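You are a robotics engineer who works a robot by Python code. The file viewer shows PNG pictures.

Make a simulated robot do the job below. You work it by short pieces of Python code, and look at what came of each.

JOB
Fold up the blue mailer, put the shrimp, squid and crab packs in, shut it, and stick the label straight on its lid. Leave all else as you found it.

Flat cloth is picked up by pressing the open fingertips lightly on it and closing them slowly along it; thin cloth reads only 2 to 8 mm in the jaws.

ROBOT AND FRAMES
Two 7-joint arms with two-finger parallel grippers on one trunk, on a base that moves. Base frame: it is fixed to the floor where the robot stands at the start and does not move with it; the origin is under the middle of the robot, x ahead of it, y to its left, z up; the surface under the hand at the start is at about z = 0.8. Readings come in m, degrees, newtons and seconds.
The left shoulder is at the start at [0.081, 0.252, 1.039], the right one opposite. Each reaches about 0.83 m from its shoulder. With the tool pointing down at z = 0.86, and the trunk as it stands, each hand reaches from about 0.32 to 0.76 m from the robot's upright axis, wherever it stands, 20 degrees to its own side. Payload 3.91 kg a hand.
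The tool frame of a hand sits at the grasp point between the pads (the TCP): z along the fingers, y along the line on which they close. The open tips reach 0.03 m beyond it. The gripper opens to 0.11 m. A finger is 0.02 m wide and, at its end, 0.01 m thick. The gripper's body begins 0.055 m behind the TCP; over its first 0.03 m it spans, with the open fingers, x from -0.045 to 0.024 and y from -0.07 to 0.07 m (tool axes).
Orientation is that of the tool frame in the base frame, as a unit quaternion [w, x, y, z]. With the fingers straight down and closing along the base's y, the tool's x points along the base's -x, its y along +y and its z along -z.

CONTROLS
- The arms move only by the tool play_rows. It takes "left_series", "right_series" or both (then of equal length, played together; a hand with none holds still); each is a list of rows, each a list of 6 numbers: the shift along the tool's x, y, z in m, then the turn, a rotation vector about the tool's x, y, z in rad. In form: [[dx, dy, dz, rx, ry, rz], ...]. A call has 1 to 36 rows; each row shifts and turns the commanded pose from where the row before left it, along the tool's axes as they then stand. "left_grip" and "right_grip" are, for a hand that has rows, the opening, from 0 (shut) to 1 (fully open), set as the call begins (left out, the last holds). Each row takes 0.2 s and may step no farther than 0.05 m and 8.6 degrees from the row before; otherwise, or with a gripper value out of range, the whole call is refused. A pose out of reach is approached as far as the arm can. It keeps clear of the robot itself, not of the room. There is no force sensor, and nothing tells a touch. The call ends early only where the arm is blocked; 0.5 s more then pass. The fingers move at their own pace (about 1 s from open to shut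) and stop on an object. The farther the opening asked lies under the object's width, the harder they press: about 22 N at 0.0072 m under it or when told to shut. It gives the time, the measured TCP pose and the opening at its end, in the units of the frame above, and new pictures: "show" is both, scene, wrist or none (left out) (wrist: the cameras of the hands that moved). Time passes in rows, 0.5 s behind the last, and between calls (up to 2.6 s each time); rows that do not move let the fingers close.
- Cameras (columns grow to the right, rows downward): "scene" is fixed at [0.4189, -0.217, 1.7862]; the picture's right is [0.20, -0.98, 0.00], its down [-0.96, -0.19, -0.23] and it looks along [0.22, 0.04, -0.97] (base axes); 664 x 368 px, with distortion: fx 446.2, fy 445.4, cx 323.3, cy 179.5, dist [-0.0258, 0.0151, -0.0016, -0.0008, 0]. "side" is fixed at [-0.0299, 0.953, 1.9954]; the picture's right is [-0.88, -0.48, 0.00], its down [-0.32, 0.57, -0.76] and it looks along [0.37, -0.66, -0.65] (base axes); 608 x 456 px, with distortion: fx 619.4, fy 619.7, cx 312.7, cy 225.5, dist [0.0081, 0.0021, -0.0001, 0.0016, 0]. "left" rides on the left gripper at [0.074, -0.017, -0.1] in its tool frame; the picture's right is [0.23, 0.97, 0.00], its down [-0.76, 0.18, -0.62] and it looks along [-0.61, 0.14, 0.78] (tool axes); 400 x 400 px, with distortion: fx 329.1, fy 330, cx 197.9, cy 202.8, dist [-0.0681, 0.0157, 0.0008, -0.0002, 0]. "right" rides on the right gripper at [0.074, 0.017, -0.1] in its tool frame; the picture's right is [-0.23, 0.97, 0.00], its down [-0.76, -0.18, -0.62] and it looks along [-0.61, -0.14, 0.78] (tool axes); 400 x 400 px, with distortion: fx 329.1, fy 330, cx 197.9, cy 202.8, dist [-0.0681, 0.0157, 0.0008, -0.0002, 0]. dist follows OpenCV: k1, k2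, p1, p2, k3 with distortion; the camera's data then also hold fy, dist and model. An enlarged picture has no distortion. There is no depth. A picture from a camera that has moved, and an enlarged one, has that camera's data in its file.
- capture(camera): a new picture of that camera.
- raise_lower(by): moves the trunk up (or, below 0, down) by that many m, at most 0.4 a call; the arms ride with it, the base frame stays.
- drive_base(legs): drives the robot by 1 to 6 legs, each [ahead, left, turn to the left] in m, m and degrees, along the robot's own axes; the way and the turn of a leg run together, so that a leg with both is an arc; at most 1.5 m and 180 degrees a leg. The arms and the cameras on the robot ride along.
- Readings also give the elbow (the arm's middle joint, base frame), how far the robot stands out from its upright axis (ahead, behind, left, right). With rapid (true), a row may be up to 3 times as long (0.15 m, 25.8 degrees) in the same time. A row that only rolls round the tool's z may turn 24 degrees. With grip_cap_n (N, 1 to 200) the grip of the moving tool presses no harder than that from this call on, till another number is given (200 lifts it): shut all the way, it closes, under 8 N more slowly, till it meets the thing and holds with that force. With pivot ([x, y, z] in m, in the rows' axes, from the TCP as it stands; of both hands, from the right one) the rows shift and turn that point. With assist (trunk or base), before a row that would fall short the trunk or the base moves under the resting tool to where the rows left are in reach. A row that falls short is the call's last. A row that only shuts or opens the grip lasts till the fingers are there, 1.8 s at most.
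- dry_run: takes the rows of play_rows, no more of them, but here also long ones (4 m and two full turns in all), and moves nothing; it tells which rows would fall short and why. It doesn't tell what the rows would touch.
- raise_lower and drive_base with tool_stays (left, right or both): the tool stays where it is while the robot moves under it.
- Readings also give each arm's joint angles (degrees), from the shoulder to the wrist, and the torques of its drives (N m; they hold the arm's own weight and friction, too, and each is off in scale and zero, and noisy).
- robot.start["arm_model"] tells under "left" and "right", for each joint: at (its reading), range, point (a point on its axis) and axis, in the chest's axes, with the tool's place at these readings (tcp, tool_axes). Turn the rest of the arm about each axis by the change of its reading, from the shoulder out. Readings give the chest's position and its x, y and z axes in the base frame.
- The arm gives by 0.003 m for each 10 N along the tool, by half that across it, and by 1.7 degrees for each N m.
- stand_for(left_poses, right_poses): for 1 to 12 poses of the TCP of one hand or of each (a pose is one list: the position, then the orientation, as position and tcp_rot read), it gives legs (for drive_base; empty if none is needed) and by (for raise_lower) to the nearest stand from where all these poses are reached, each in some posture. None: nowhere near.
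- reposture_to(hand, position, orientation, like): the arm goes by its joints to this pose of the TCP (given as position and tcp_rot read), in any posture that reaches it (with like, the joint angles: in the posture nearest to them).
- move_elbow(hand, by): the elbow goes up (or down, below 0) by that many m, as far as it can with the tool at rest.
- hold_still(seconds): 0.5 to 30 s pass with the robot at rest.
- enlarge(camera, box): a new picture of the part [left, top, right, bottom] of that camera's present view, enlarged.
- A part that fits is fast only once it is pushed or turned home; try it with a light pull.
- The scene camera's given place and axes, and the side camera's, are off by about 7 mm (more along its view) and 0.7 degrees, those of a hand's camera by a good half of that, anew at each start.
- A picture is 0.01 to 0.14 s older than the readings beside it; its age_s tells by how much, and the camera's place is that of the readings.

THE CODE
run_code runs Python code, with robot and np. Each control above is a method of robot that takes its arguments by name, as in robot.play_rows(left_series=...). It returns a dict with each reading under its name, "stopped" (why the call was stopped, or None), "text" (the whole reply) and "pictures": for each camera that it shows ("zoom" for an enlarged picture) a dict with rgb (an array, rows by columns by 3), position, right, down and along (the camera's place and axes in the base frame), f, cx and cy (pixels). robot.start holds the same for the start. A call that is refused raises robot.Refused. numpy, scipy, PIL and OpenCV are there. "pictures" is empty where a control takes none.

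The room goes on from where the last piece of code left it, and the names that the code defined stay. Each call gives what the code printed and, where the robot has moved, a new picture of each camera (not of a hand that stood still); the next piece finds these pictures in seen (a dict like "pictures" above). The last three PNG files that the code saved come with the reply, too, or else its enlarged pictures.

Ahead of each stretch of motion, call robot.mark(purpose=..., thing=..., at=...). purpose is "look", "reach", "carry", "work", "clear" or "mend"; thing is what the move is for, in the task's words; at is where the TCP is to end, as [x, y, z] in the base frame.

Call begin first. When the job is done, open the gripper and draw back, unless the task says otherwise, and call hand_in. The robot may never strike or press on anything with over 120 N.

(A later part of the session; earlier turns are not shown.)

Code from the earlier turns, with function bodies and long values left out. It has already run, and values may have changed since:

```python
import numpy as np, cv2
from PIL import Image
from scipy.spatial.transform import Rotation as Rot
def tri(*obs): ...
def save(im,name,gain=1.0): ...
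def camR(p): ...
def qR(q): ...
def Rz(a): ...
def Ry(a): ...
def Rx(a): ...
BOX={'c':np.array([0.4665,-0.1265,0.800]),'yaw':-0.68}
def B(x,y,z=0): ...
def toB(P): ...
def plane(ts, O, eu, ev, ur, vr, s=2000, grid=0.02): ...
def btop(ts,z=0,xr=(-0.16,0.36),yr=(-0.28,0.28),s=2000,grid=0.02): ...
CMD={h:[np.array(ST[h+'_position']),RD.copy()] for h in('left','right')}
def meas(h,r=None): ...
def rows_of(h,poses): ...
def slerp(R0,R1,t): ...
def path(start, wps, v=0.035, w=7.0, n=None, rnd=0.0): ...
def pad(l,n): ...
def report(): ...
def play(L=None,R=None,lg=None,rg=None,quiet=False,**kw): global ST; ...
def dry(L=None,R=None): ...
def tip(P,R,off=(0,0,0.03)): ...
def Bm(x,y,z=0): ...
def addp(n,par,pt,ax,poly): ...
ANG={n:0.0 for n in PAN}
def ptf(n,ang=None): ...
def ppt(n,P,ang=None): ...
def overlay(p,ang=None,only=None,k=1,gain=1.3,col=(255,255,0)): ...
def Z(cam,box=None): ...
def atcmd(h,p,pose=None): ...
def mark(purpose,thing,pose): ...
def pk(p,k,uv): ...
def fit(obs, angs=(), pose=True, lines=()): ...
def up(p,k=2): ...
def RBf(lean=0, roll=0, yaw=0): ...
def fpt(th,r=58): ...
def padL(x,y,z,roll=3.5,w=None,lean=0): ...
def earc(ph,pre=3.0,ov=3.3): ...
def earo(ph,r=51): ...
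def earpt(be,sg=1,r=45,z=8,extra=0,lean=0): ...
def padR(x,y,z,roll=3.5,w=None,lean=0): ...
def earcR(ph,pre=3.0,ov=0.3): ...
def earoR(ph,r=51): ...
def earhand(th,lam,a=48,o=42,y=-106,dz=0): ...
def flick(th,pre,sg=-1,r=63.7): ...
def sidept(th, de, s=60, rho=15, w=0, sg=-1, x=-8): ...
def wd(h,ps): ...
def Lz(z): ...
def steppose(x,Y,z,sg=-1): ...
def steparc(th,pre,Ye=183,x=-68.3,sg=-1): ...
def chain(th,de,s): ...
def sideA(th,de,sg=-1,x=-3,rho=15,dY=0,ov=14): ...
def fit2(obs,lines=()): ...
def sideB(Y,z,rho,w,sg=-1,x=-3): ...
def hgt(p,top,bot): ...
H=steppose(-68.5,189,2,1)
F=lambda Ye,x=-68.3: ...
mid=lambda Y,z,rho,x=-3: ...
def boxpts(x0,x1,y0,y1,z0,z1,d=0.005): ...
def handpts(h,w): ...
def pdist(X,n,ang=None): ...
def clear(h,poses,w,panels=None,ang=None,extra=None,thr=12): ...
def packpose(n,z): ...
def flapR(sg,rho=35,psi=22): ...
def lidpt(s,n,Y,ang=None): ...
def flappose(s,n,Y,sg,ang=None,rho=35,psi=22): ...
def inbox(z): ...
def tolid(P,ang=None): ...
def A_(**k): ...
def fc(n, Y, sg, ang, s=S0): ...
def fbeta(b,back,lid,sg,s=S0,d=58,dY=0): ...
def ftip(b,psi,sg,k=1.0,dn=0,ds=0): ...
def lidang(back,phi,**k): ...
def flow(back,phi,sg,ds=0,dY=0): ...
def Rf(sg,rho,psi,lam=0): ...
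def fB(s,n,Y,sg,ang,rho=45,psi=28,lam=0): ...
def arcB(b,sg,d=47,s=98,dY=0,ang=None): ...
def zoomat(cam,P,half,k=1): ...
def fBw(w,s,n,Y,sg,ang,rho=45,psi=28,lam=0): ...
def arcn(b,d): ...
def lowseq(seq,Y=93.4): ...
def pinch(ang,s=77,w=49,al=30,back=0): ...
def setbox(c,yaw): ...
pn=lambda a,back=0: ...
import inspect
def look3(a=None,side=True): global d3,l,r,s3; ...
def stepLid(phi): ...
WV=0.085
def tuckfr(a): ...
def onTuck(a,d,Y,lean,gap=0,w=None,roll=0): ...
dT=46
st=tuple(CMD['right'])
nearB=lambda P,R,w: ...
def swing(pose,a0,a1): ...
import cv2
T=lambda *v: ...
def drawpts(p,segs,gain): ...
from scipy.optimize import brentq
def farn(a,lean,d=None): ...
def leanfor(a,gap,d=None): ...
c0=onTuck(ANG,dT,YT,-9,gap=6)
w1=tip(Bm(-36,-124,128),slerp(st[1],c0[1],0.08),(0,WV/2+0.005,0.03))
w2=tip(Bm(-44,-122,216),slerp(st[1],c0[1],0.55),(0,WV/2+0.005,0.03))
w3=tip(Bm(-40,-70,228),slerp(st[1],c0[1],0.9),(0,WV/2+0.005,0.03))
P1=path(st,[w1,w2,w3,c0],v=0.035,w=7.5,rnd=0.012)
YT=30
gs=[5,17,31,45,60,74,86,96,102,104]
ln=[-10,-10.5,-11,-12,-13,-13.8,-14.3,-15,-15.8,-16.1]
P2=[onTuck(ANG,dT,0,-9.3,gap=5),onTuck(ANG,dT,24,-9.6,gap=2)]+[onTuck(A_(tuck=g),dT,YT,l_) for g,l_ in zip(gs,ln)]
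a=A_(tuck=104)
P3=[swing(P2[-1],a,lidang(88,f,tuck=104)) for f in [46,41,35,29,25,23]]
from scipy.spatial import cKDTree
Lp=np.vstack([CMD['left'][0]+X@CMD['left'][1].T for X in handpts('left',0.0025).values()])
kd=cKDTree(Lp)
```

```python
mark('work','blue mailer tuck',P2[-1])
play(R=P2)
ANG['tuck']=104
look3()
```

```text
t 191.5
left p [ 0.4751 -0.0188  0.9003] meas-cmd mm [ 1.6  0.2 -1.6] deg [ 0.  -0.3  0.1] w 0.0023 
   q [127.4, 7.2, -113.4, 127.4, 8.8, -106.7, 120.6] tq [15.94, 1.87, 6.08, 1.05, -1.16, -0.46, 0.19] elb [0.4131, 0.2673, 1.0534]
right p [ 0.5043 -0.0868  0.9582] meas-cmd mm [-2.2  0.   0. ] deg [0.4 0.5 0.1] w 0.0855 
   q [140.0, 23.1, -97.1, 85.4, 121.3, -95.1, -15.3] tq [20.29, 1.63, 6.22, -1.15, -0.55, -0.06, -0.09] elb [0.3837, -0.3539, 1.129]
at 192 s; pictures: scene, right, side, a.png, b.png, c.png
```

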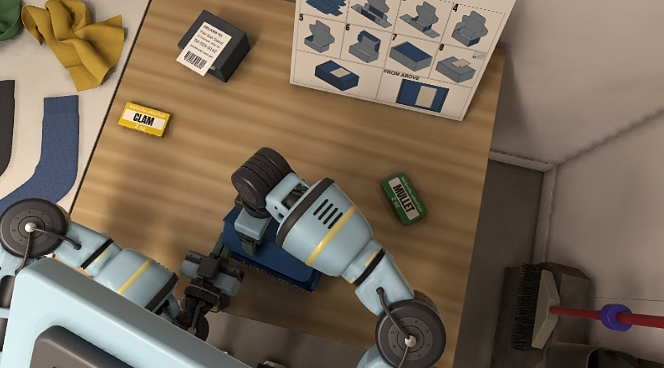

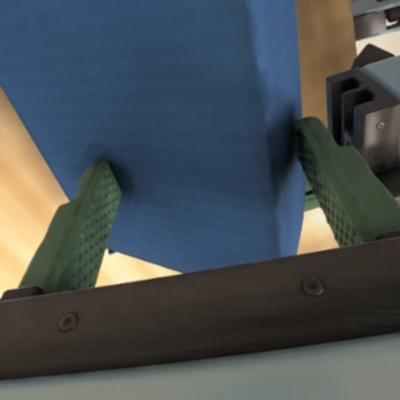

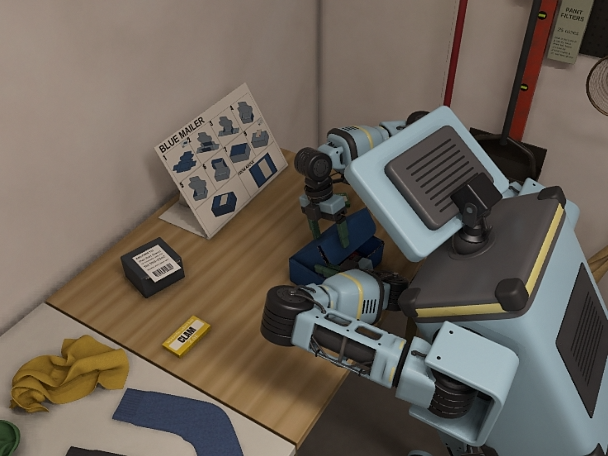

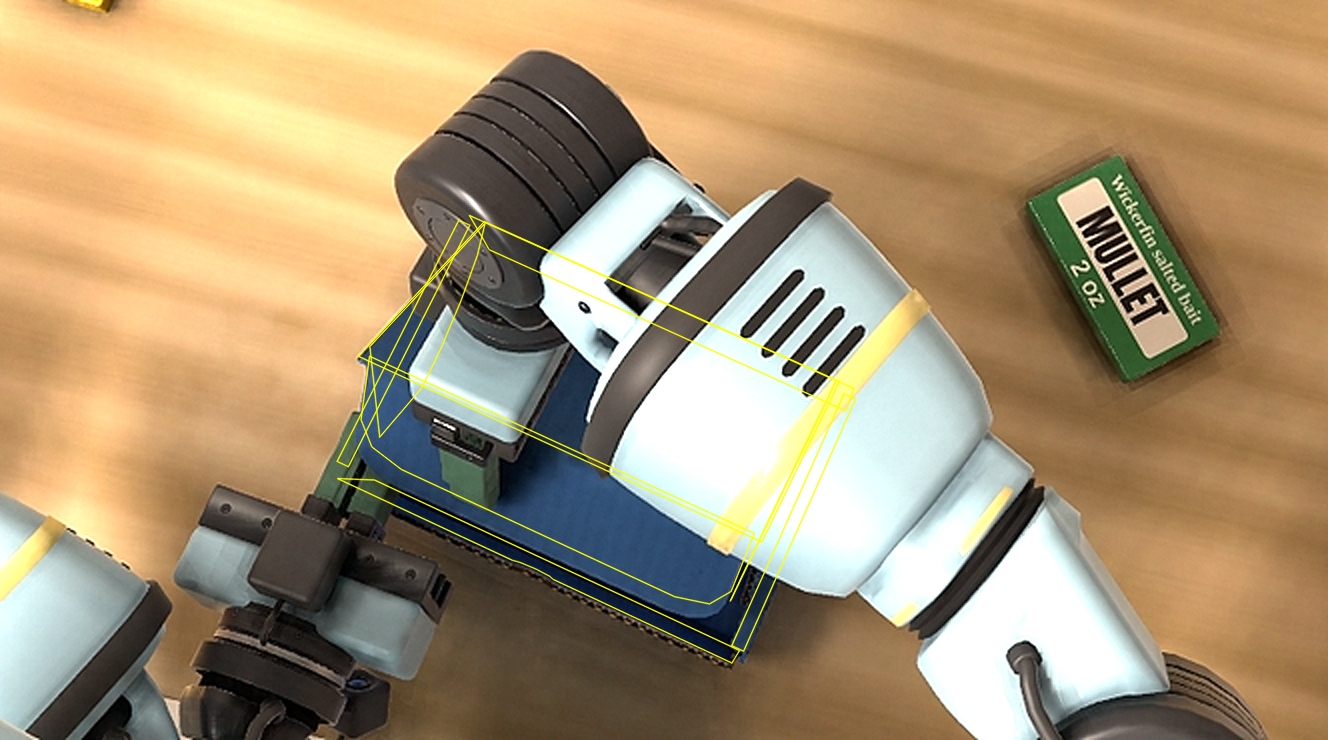

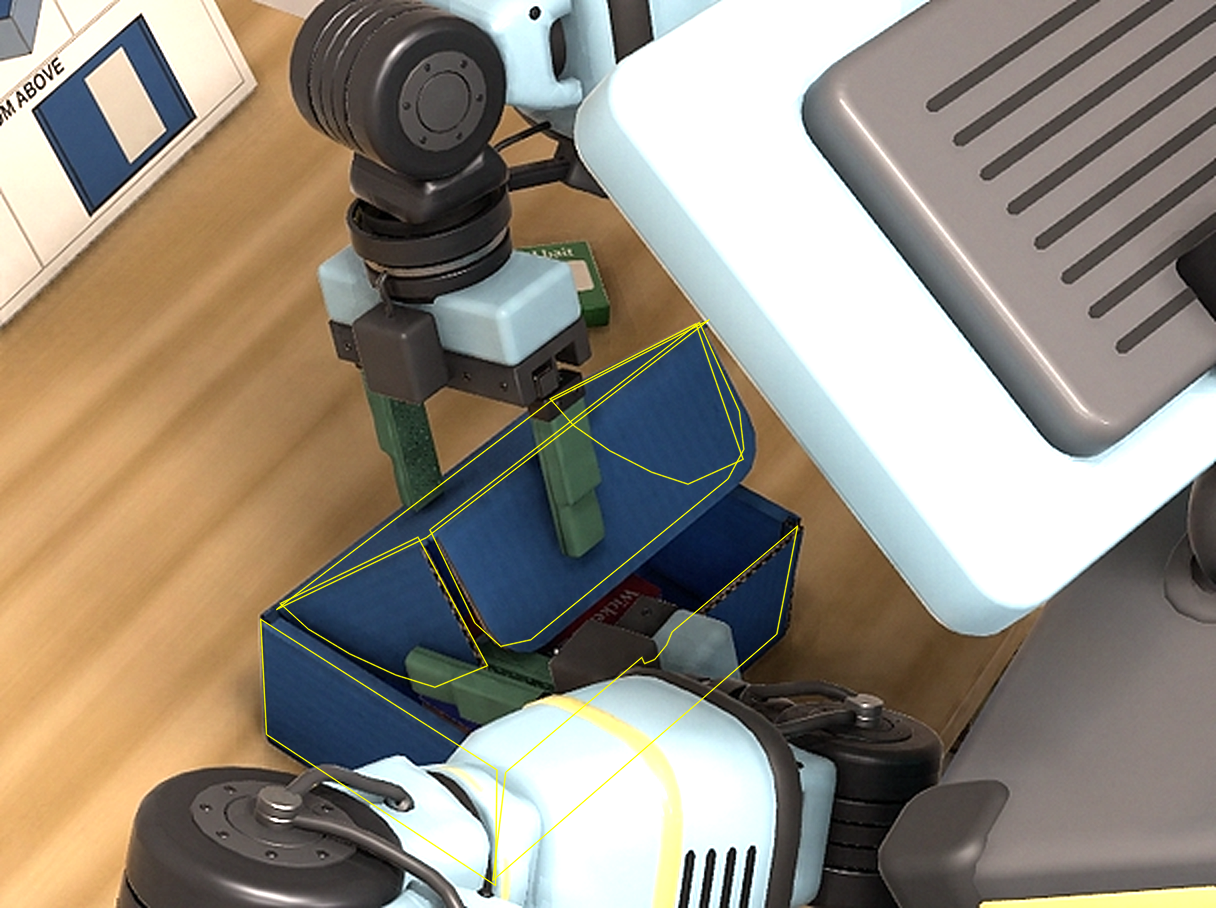

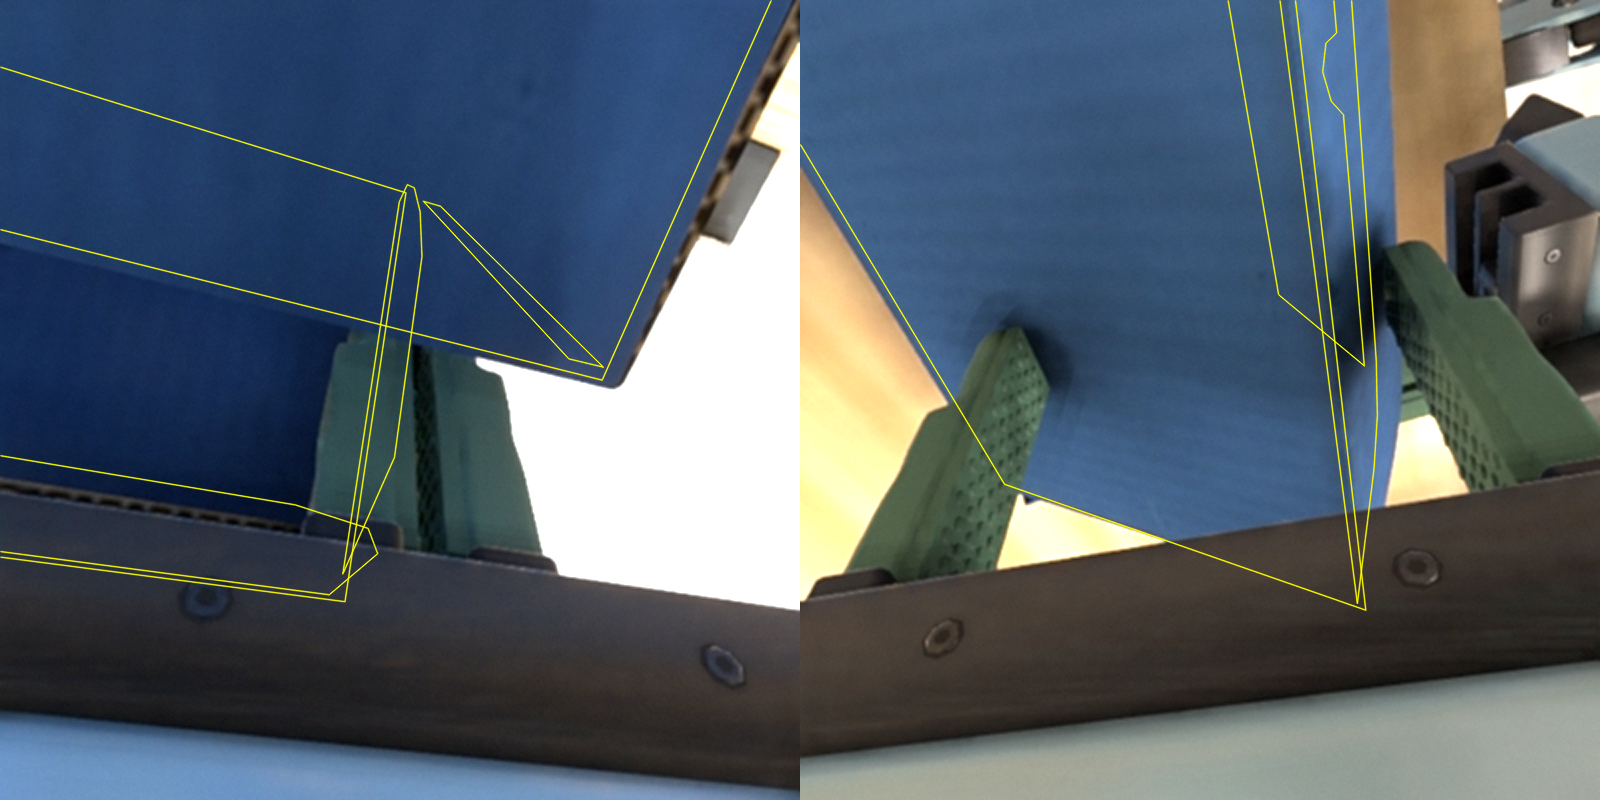

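```python
pa=up(Z('scene',[210,225,330,300]),2);pb=up(Z('side',[300,195,400,270]),2)
Image.fromarray(overlay(pa,A_(tuck=99),gain=2.0,only=['front','tuck','lid'])).save('a.png')
Image.fromarray(overlay(pb,A_(tuck=99),gain=2.6,only=['front','tuck','lid','flL'])).save('b.png')
r=up(Z('right'),3);Image.fromarray(overlay(r,A_(tuck=99),gain=1.7,only=['tuck','lid'])).save('c.png')
```

```text
at 192 s; pictures: a.png, b.png, c.png
```

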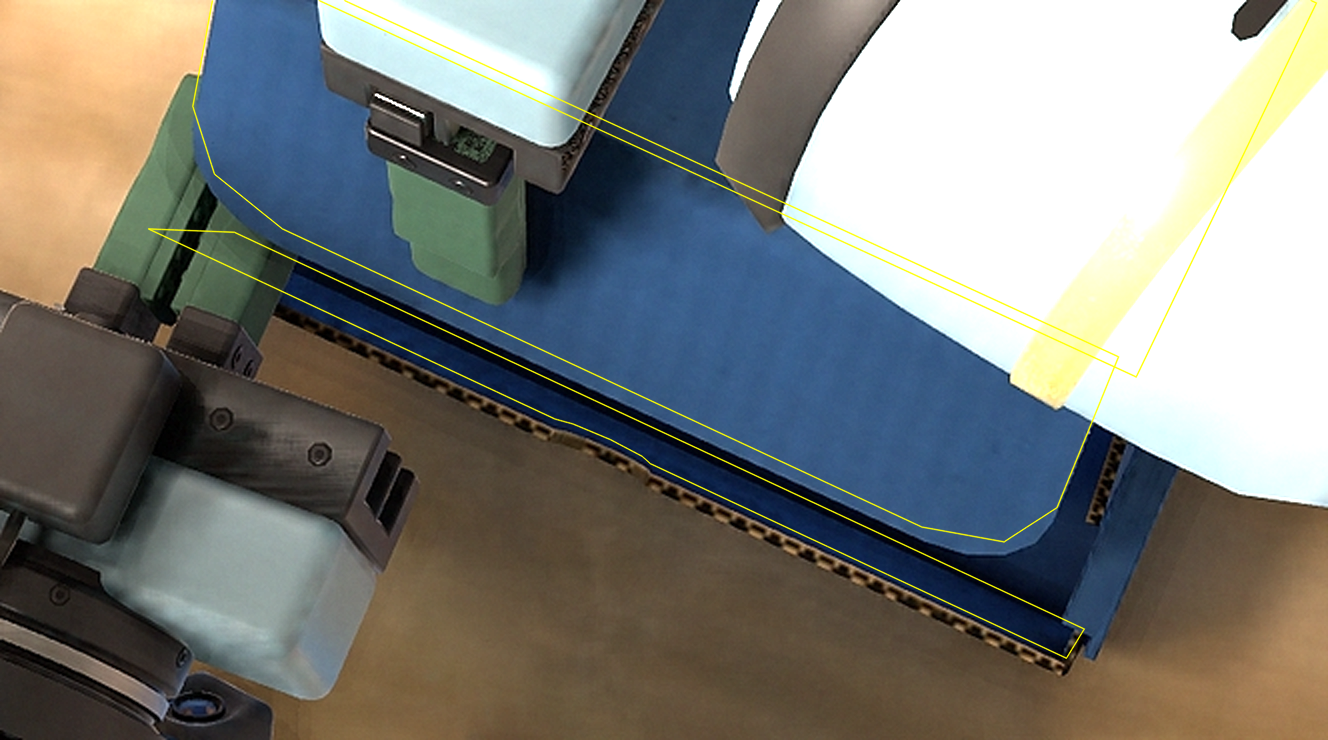

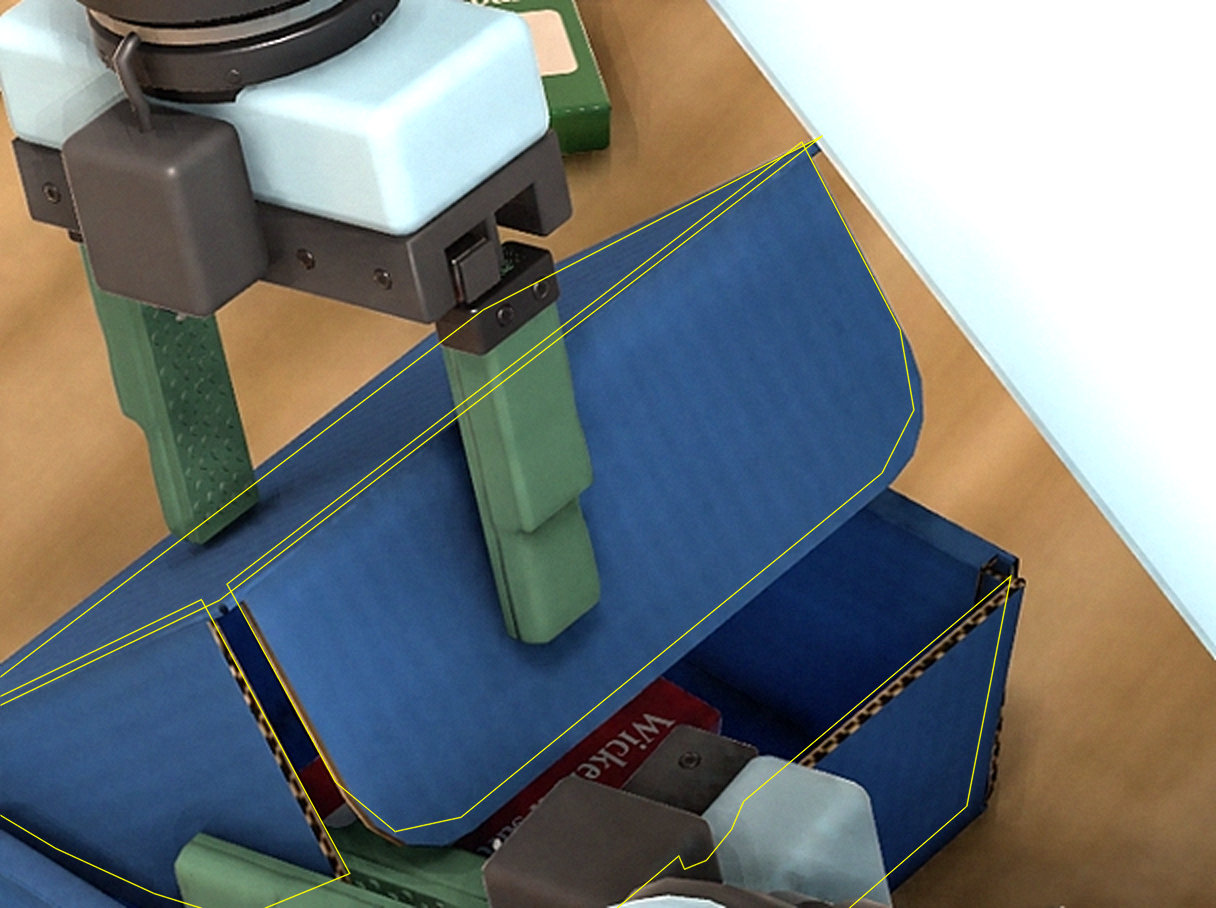

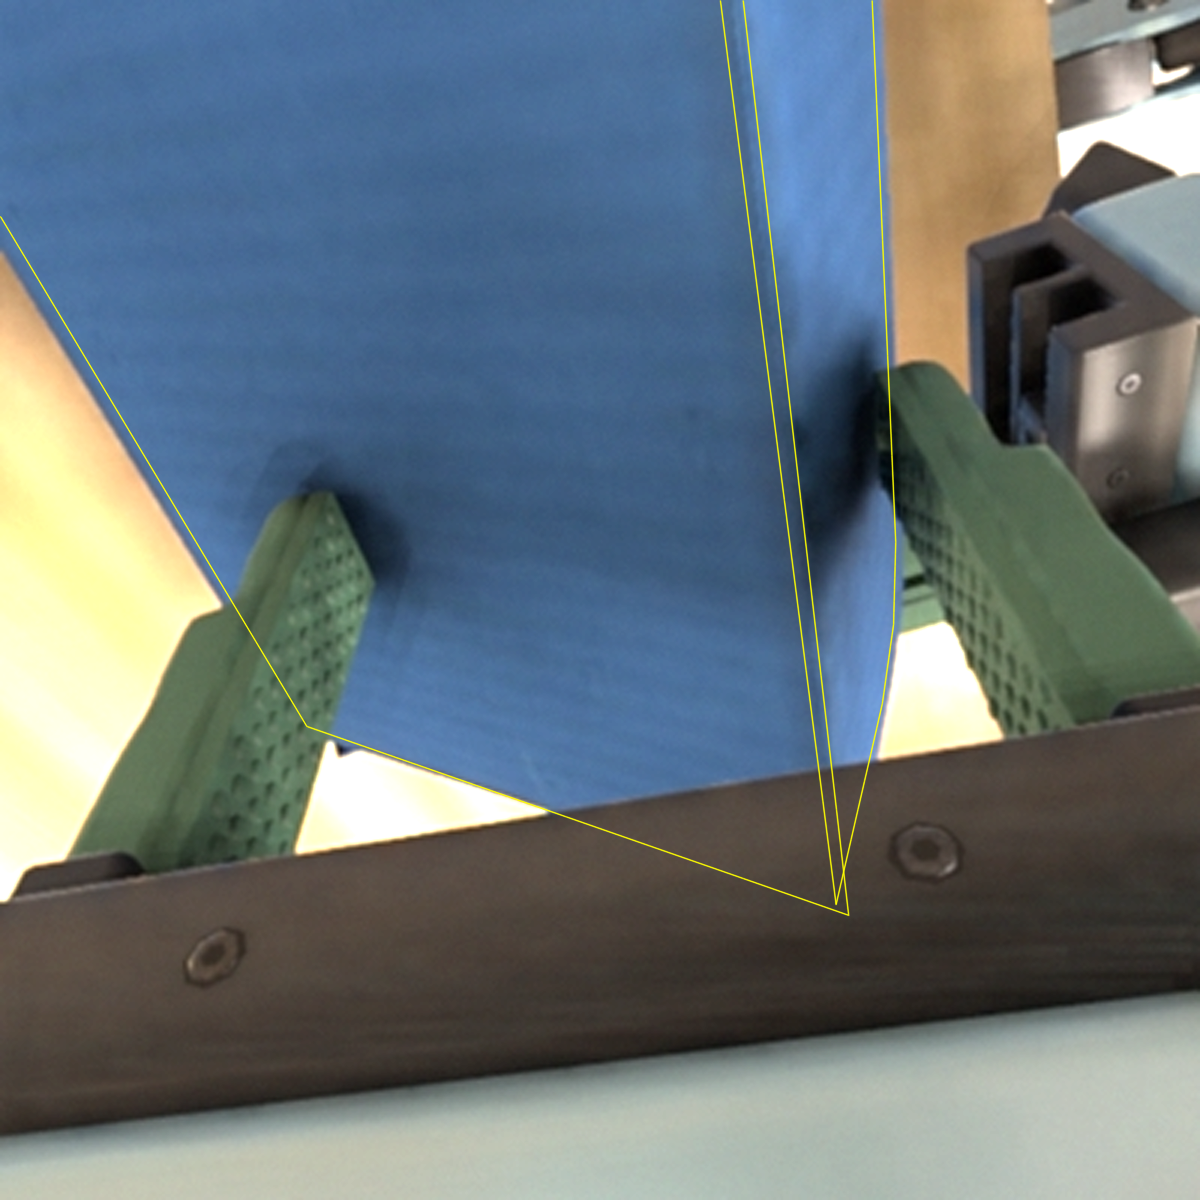

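```python
la=up(Z('scene',[160,0,270,95]),2);lb=up(Z('side',[110,228,200,305]),2)
save(la['rgb'],'a.png',1.3);save(lb['rgb'],'b.png',1.5)
lc=up(Z('scene',[285,0,520,125]),2);save(lc['rgb'],'c.png',1.2)
```

```text
at 192 s; pictures: a.png, b.png, c.png
```

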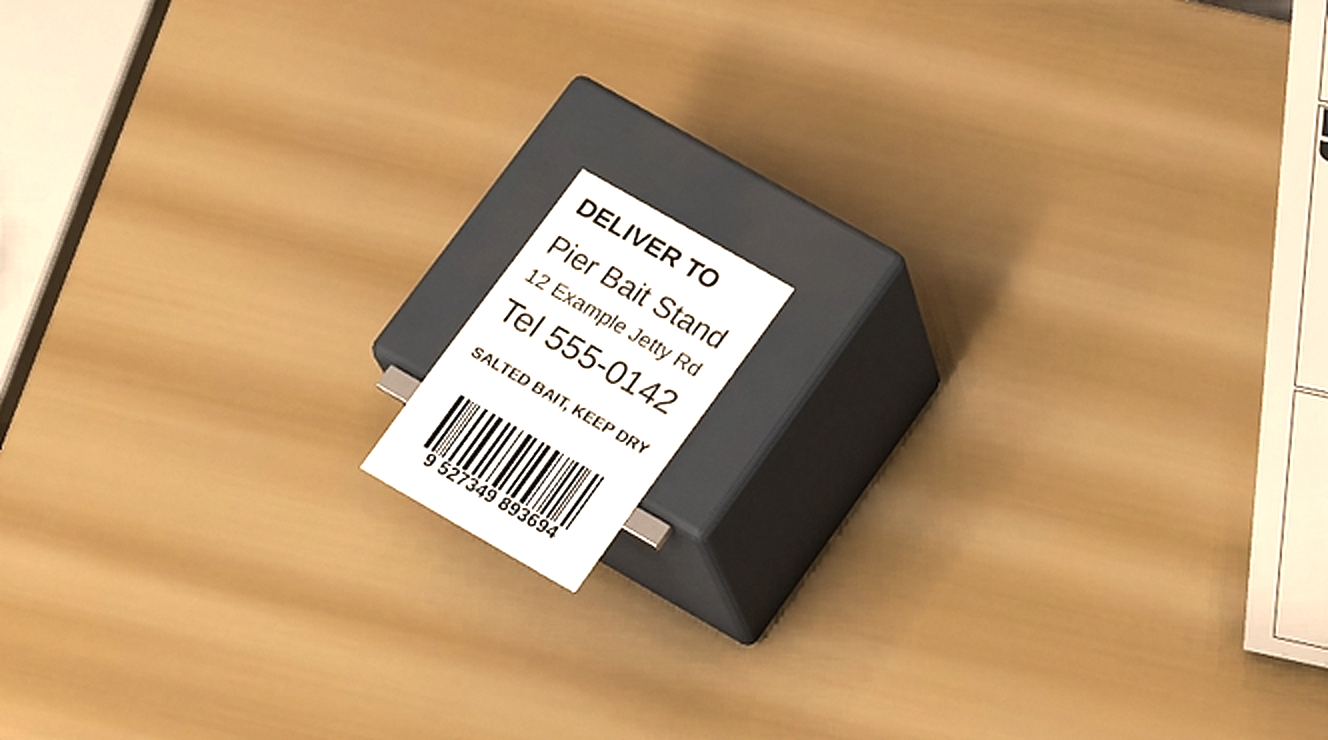

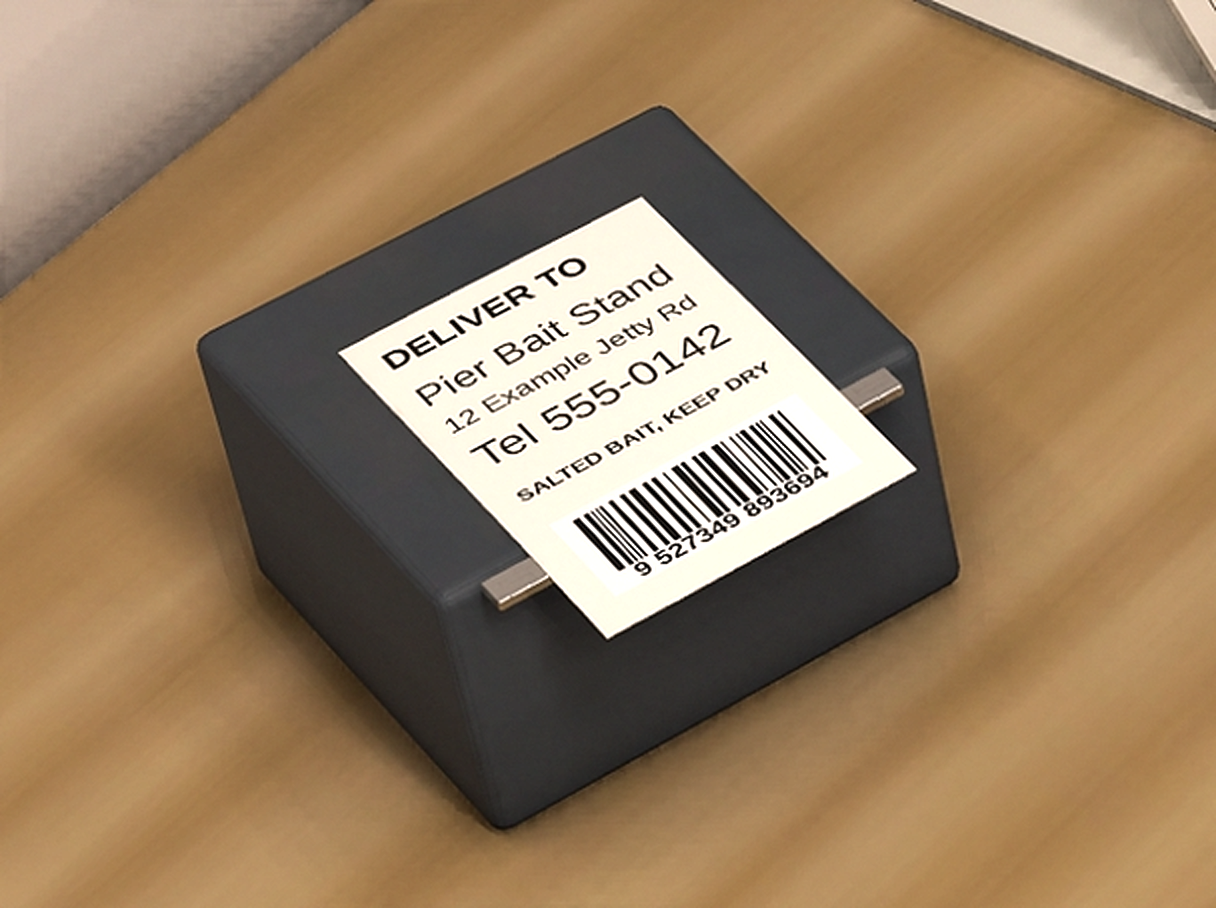

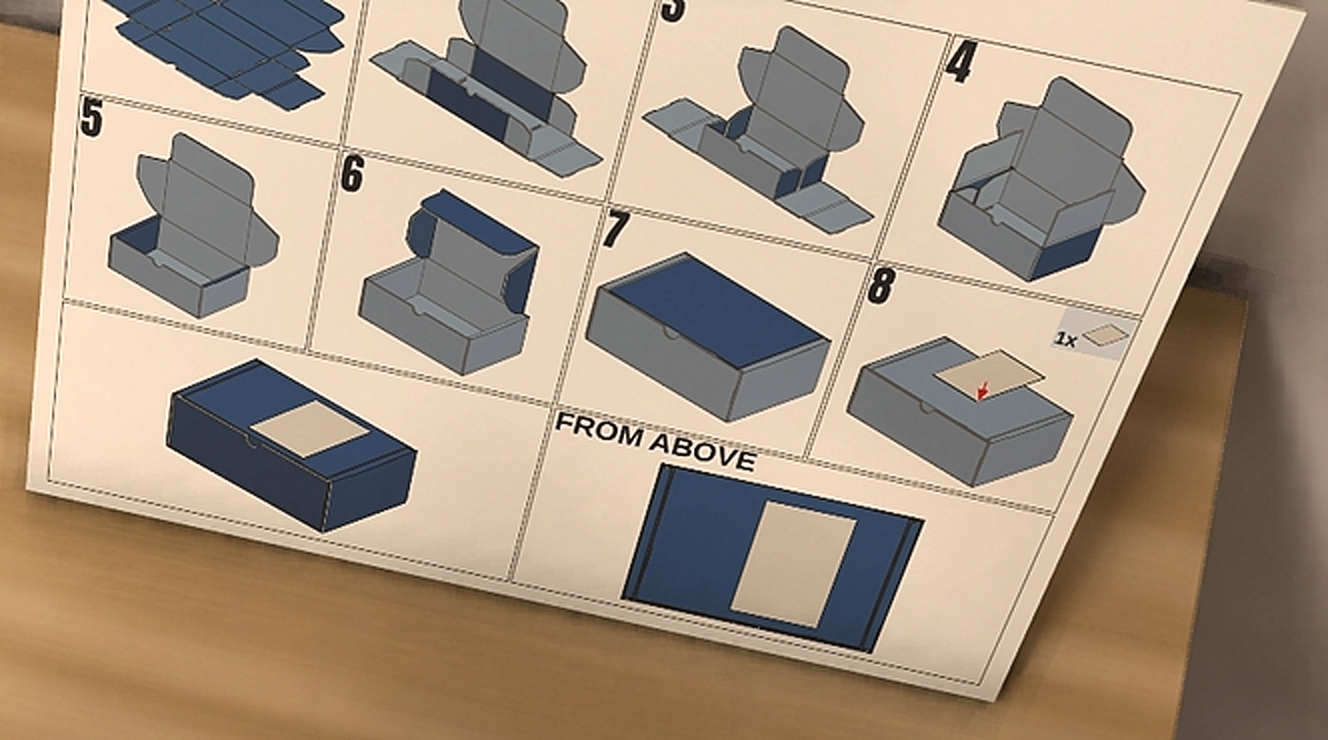

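```python
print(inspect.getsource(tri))
ua=[(584,168),(795,289),(575,593),(360,467)];ub=[(338,352),(642,196),(917,469),(608,639)]
LB=[]
for a_,b_ in zip(ua,ub):
    o=tri(la,a_,lb,b_) if tri.__code__.co_argcount==4 else tri([(la,a_),(lb,b_)])
    print(o);LB.append(o[0] if isinstance(o,tuple) else o)
LB=np.array(LB);print([round(np.linalg.norm(LB[i]-LB[(i+1)%4])*1000,1) for i in range(4)])
H=cv2.getPerspectiveTransform(np.float32([(662,464),(924,520),(871,652),(622,598)]),np.float32([(75,109),(75,-109),(-76,-109),(-76,109)]))
print(cv2.perspectiveTransform(np.float32([[(766,501),(856,520),(817,628),(730,609)]]),H))
ld=up(Z('scene',[385,70,460,118]),2);save(ld['rgb'],'a.png',1.2)
```

```text
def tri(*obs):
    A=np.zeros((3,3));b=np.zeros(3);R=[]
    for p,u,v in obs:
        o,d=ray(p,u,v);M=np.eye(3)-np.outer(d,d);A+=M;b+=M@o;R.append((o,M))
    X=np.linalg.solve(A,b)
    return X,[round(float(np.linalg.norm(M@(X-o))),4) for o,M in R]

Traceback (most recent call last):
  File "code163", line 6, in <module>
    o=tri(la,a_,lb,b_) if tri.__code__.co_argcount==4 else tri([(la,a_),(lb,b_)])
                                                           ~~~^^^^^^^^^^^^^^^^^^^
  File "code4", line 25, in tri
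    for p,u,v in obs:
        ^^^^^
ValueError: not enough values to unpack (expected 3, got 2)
at 192 s; pictures: none, as the robot has not moved
```

```python
LB=[]
for a_,b_ in zip(ua,ub):
    o=tri((la,*a_),(lb,*b_));print(o);LB.append(o[0])
LB=np.array(LB);print([round(np.linalg.norm(LB[i]-LB[(i+1)%4])*1000,1) for i in range(4)])
for a_,b_ in [((377,385),(500,608)),((660,548),(901,390)),((750,645),(957,580)),((702,535),(915,350)),((581,76),(199,343))]:
    print(tri((la,*a_),(lb,*b_)))
H=cv2.getPerspectiveTransform(np.float32([(662,464),(924,520),(871,652),(622,598)]),np.float32([(75,109),(75,-109),(-76,-109),(-76,109)]))
print(cv2.perspectiveTransform(np.float32([[(766,501),(856,520),(817,628),(730,609)]]),H))
ld=up(Z('scene',[385,70,460,118]),2);save(ld['rgb'],'a.png',1.2)
```

```text
(array([0.9462, 0.1673, 0.8755]), [0.0002, 0.0002])
(array([0.9204, 0.0956, 0.8756]), [0.0001, 0.0001])
(array([0.8127, 0.1337, 0.8747]), [0.0, 0.0])
(array([0.8382, 0.2057, 0.8748]), [0.0002, 0.0002])
[np.float64(76.2), np.float64(114.2), np.float64(76.3), np.float64(114.6)]
(array([0.8653, 0.2088, 0.8733]), [0.0003, 0.0003])
(array([0.8328, 0.1142, 0.8723]), [0.0001, 0.0001])
(array([0.8382, 0.1038, 0.8008]), [0.0002, 0.0002])
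(array([0.8385, 0.103 , 0.8726]), [0.0005, 0.0005])
(array([0.9779, 0.1777, 0.8723]), [0.0003, 0.0003])
[[[ 60.0729  18.2591]
  [ 60.3422 -56.8602]
  [-62.447  -58.1857]
  [-62.2755  17.6102]]]
at 192 s; pictures: a.png
```

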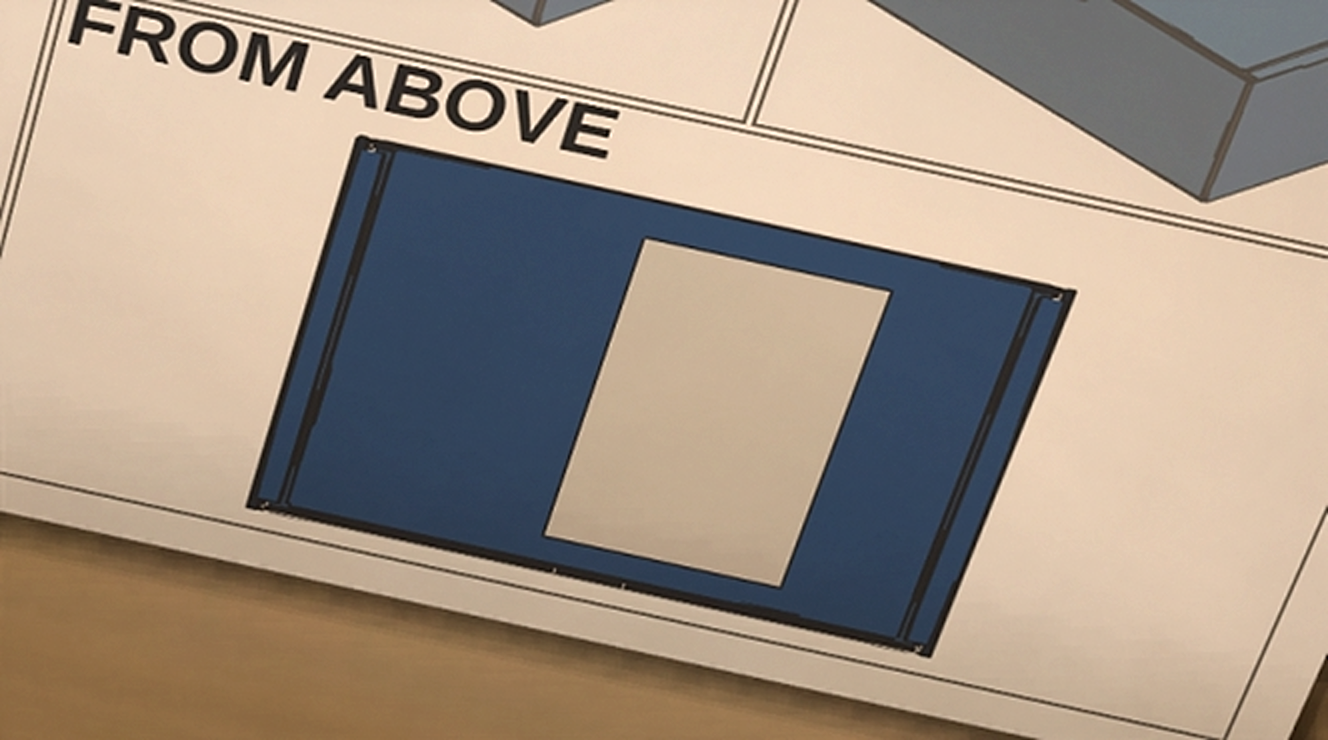

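```python
ANG.update(lidang(88,47.2,tuck=100))
LY=-19.5
def RL(yaw,pitch,roll=0):
    # fingers forward (yaw), pitched down, closing upright, camera on the left
    z=np.array([1,0,0.]);x=np.array([0,1,0.]);R0=np.c_[x,np.cross(z,x),z]
    return Rz(yaw)@Ry(pitch)@Rx(roll)@R0
print(np.round(RL(LY,10),2))
st=tuple(CMD['left']);ex,ey=Rz(BOX['yaw'])[:,0],Rz(BOX['yaw'])[:,1]
Rw=RL(LY,14)
W1=(st[0]-ex*0.040+np.array([0,0,0.001]),st[1])
W2=(st[0]-ex*0.046+ey*0.075+np.array([0,0,0.006]),slerp(st[1],Rw,0.06))
W3=(np.array([0.49,0.16,0.945]),slerp(st[1],Rw,0.6))
W4=(np.array([0.58,0.215,0.945]),Rw)
PL=[st,st]+path(st,[W1],v=0.018)+path(W1,[W2,W3,W4],v=0.04,w=8.0,rnd=0.03)
print(len(PL))
clear('left',PL,0.018,panels=['front','rollL','outL','tuck','flL'],ang=A_(flL=92,tuck=102),thr=8)
D=handpts('left',0.018);print([round(min(float((P+X@R.T)[:,2].min()) for X in D.values()),3) for P,R in PL])
dry(PL,None)
```

```text
[[ 0.33  0.16  0.93]
 [ 0.94 -0.06 -0.33]
 [ 0.    0.98 -0.17]]
21
0 [-13.0, 91.0, 93.0] ['f+/rollL 5', 'f+/outL 5', 'f+/flL 2', 'f-/tuck -0']
1 [-13.0, 91.0, 93.0] ['f+/rollL 5', 'f+/outL 5', 'f+/flL 2', 'f-/tuck -0']
2 [-20.0, 91.0, 93.0] ['f+/rollL 6', 'f+/outL 6', 'f+/flL 2', 'f-/tuck -0']
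3 [-33.0, 91.0, 93.0] ['f+/rollL 6', 'f+/outL 6', 'f+/flL 4', 'f-/tuck 2']
4 [-47.0, 91.0, 94.0] ['f+/rollL 6', 'f+/outL 6', 'f+/flL 5', 'f-/tuck 5']
5 [-53.0, 91.0, 94.0] ['f+/rollL 6', 'f+/outL 6', 'f+/flL 7']
6 [-55.0, 110.0, 95.0] ['f-/flL 2']
7 [-58.0, 147.0, 98.0] []
8 [-57.0, 173.0, 102.0] []
9 [-54.0, 188.0, 108.0] []
10 [-51.0, 203.0, 113.0] []
11 [-47.0, 217.0, 118.0] []
12 [-44.0, 231.0, 124.0] []
13 [-41.0, 246.0, 129.0] []
14 [-37.0, 260.0, 134.0] []
15 [-27.0, 274.0, 136.0] []
16 [-12.0, 288.0, 136.0] []
17 [3.0, 302.0, 136.0] []
18 [17.0, 316.0, 136.0] []
19 [32.0, 330.0, 135.0] []
20 [39.0, 337.0, 135.0] []
[0.818, 0.818, 0.818, 0.818, 0.819, 0.819, 0.82, 0.822, 0.823, 0.825, 0.829, 0.835, 0.843, 0.853, 0.864, 0.875, 0.884, 0.884, 0.886, 0.889, 0.89]
left hand would fall short: row 10, 11, 12, 13, 14, 15 (row 10: joint 4 at its end (1 is at the shoulder); short by 0.018 m and 8.0 degrees; another posture of the arm reaches the last pose; with assist the robot looks for a place from which the rows are in reach)
at 192 s; pictures: scene, side
```

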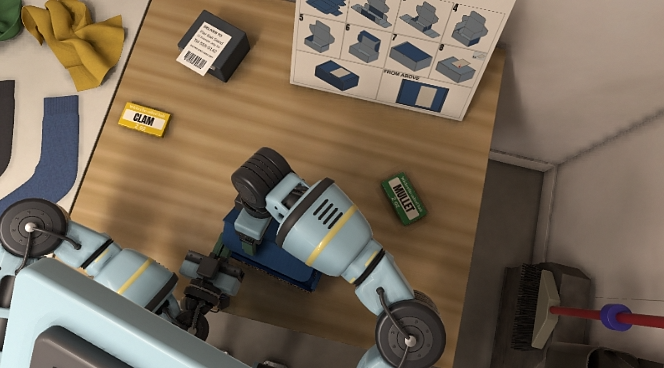

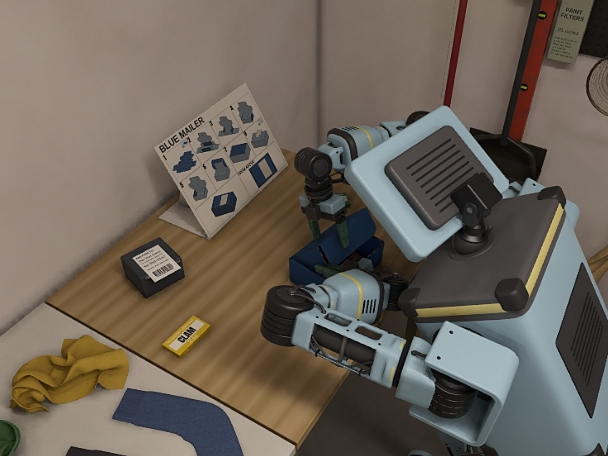

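```python
def RLx(yaw,pitch,rollfrac): return RL(yaw,pitch)@Rz(-90*(1-rollfrac))
print(np.degrees(Rot.from_matrix(RLx(-19.5,12,0).T@st[1]).as_rotvec()))
W1=(st[0]-ex*0.043+np.array([0,0,0.001]),st[1])
W2=tip(Bm(-56,148,98),RLx(-17,22,0.0))
W3=tip(Bm(-40,192,106),RLx(-14,34,0.15))
W4=tip(Bm(20,250,118),RLx(-14,30,0.55))
W5=(np.array([0.63,0.20,0.945]),RL(LY,20))
PL=[st,st]+path(st,[W1],v=0.02)+path(W1,[W2,W3,W4,W5],v=0.042,w=8.0,rnd=0.02)
print(len(PL),[round(float(np.linalg.norm(P-R[:,2]*0.19-np.array([0.081,0.252,1.039]))),3) for P,R in PL])
clear('left',PL,0.018,panels=['front','rollL','outL','tuck','flL','lid'],ang=A_(flL=92,tuck=102),thr=8)
print([round(min(float((P+X@R.T)[:,2].min()) for X in D.values()),3) for P,R in PL])
dry(PL,None)
```

```text
[-10.9287  -0.2852  -7.11  ]
22 [0.335, 0.335, 0.33, 0.319, 0.309, 0.304, 0.288, 0.263, 0.256, 0.263, 0.274, 0.281, 0.29, 0.299, 0.308, 0.318, 0.327, 0.337, 0.348, 0.361, 0.374, 0.382]
0 [-13.0, 91.0, 93.0] ['f+/rollL 5', 'f+/outL 5', 'f+/flL 2', 'f-/tuck -0']
1 [-13.0, 91.0, 93.0] ['f+/rollL 5', 'f+/outL 5', 'f+/flL 2', 'f-/tuck -0']
2 [-21.0, 91.0, 93.0] ['f+/rollL 6', 'f+/outL 6', 'f+/flL 2', 'f-/tuck -0']
3 [-35.0, 91.0, 93.0] ['f+/rollL 6', 'f+/outL 6', 'f+/flL 4', 'f-/tuck 3']
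4 [-49.0, 91.0, 94.0] ['f+/rollL 6', 'f+/outL 6', 'f+/flL 5', 'f-/tuck 7']
5 [-56.0, 91.0, 94.0] ['f+/rollL 6', 'f+/outL 6']
6 [-56.0, 106.0, 95.0] ['f-/flL 4']
7 [-56.0, 134.0, 97.0] []
8 [-52.0, 158.0, 100.0] []
9 [-45.0, 177.0, 103.0] []
10 [-37.0, 194.0, 106.0] []
11 [-25.0, 207.0, 109.0] []
12 [-12.0, 219.0, 112.0] []
13 [0.0, 231.0, 114.0] []
14 [13.0, 243.0, 117.0] []
15 [25.0, 256.0, 119.0] []
16 [37.0, 270.0, 121.0] []
17 [49.0, 284.0, 124.0] []
18 [61.0, 298.0, 126.0] []
19 [73.0, 313.0, 129.0] []
20 [85.0, 326.0, 131.0] []
21 [91.0, 333.0, 132.0] []
[0.818, 0.818, 0.818, 0.818, 0.819, 0.819, 0.826, 0.84, 0.855, 0.87, 0.883, 0.883, 0.885, 0.888, 0.893, 0.898, 0.899, 0.897, 0.896, 0.896, 0.897, 0.898]
every row is in reach
at 192 s; pictures: scene, side
```

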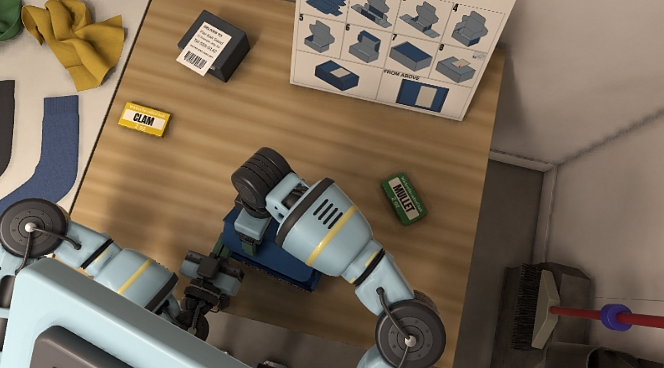

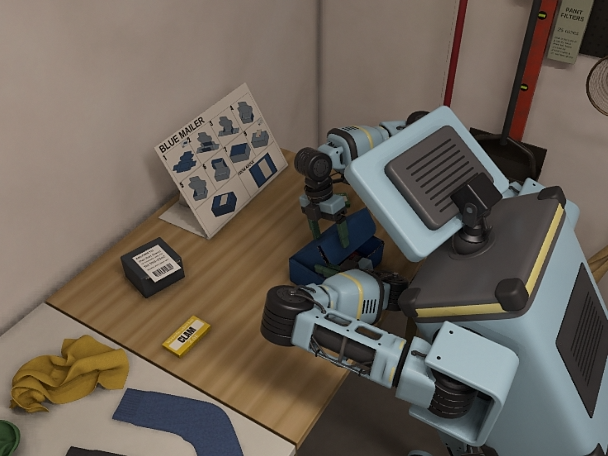

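```python
W1=(st[0]-ex*0.045+np.array([0,0,0.001]),st[1])
W2=tip(Bm(-58,146,98),RLx(-17,24,0.0))
PL=[st,st]+path(st,[W1],v=0.02)+path(W1,[W2,W3,W4,W5],v=0.042,w=8.0,rnd=0.02)
Lg=tip(np.array([0.8425,0.1637,0.875]),RL(LY,12))
ok=robot.dry_run(left_series=rows_of('left',PL+path(W5,[Lg],v=0.045)))
print(ok['text'][:400])
```

```text
every row is in reach
at 192 s; pictures: scene, side
```

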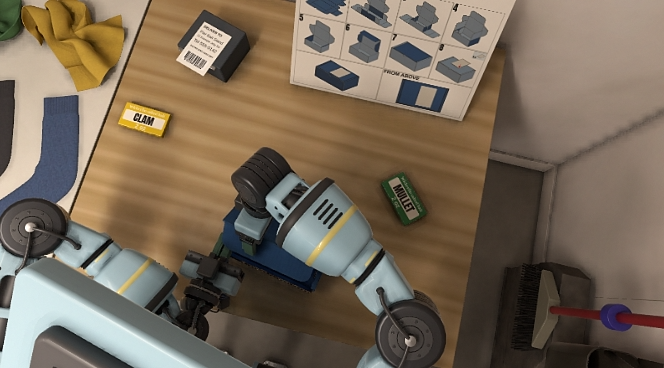

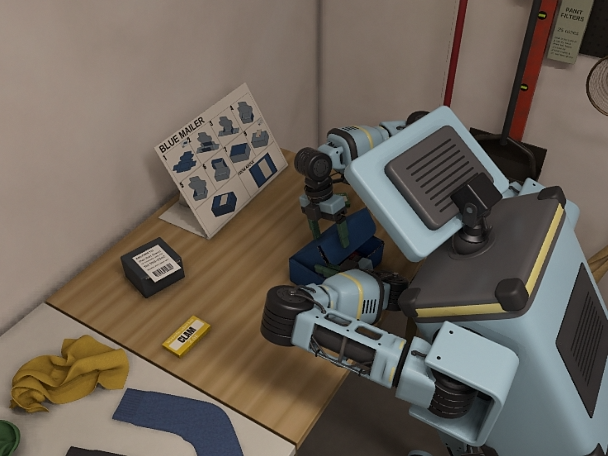

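```python
mark('clear','blue mailer lid flap',PL[-1])
play(PL,[tuple(CMD['right'])],lg=0.018/0.11,rg=0.0815/0.11)
ANG['flL']=89;ANG['flR']=89;ANG['tuck']=102
look3()
```

```text
t 196.5
left p [0.6291 0.2017 0.943 ] meas-cmd mm [-0.9  1.7 -2. ] deg [0.2 0.1 0.4] w 0.0183 
   q [145.3, 52.3, -122.5, 118.0, 13.3, -39.5, 6.2] tq [15.16, -0.58, 6.95, -1.67, -0.8, -0.01, 0.07] elb [0.2923, 0.4995, 1.1081]
right p [ 0.505  -0.0864  0.959 ] meas-cmd mm [-1.5  0.4  0.8] deg [-0.1 -0.1  0.1] w 0.0823 
   q [141.7, 23.0, -98.7, 85.8, 122.0, -94.1, -15.5] tq [19.91, 0.26, 6.12, -1.81, -0.21, -0.14, -0.08] elb [0.3816, -0.3552, 1.131]
at 197 s; pictures: scene, right, left, side, a.png, b.png, c.png
```

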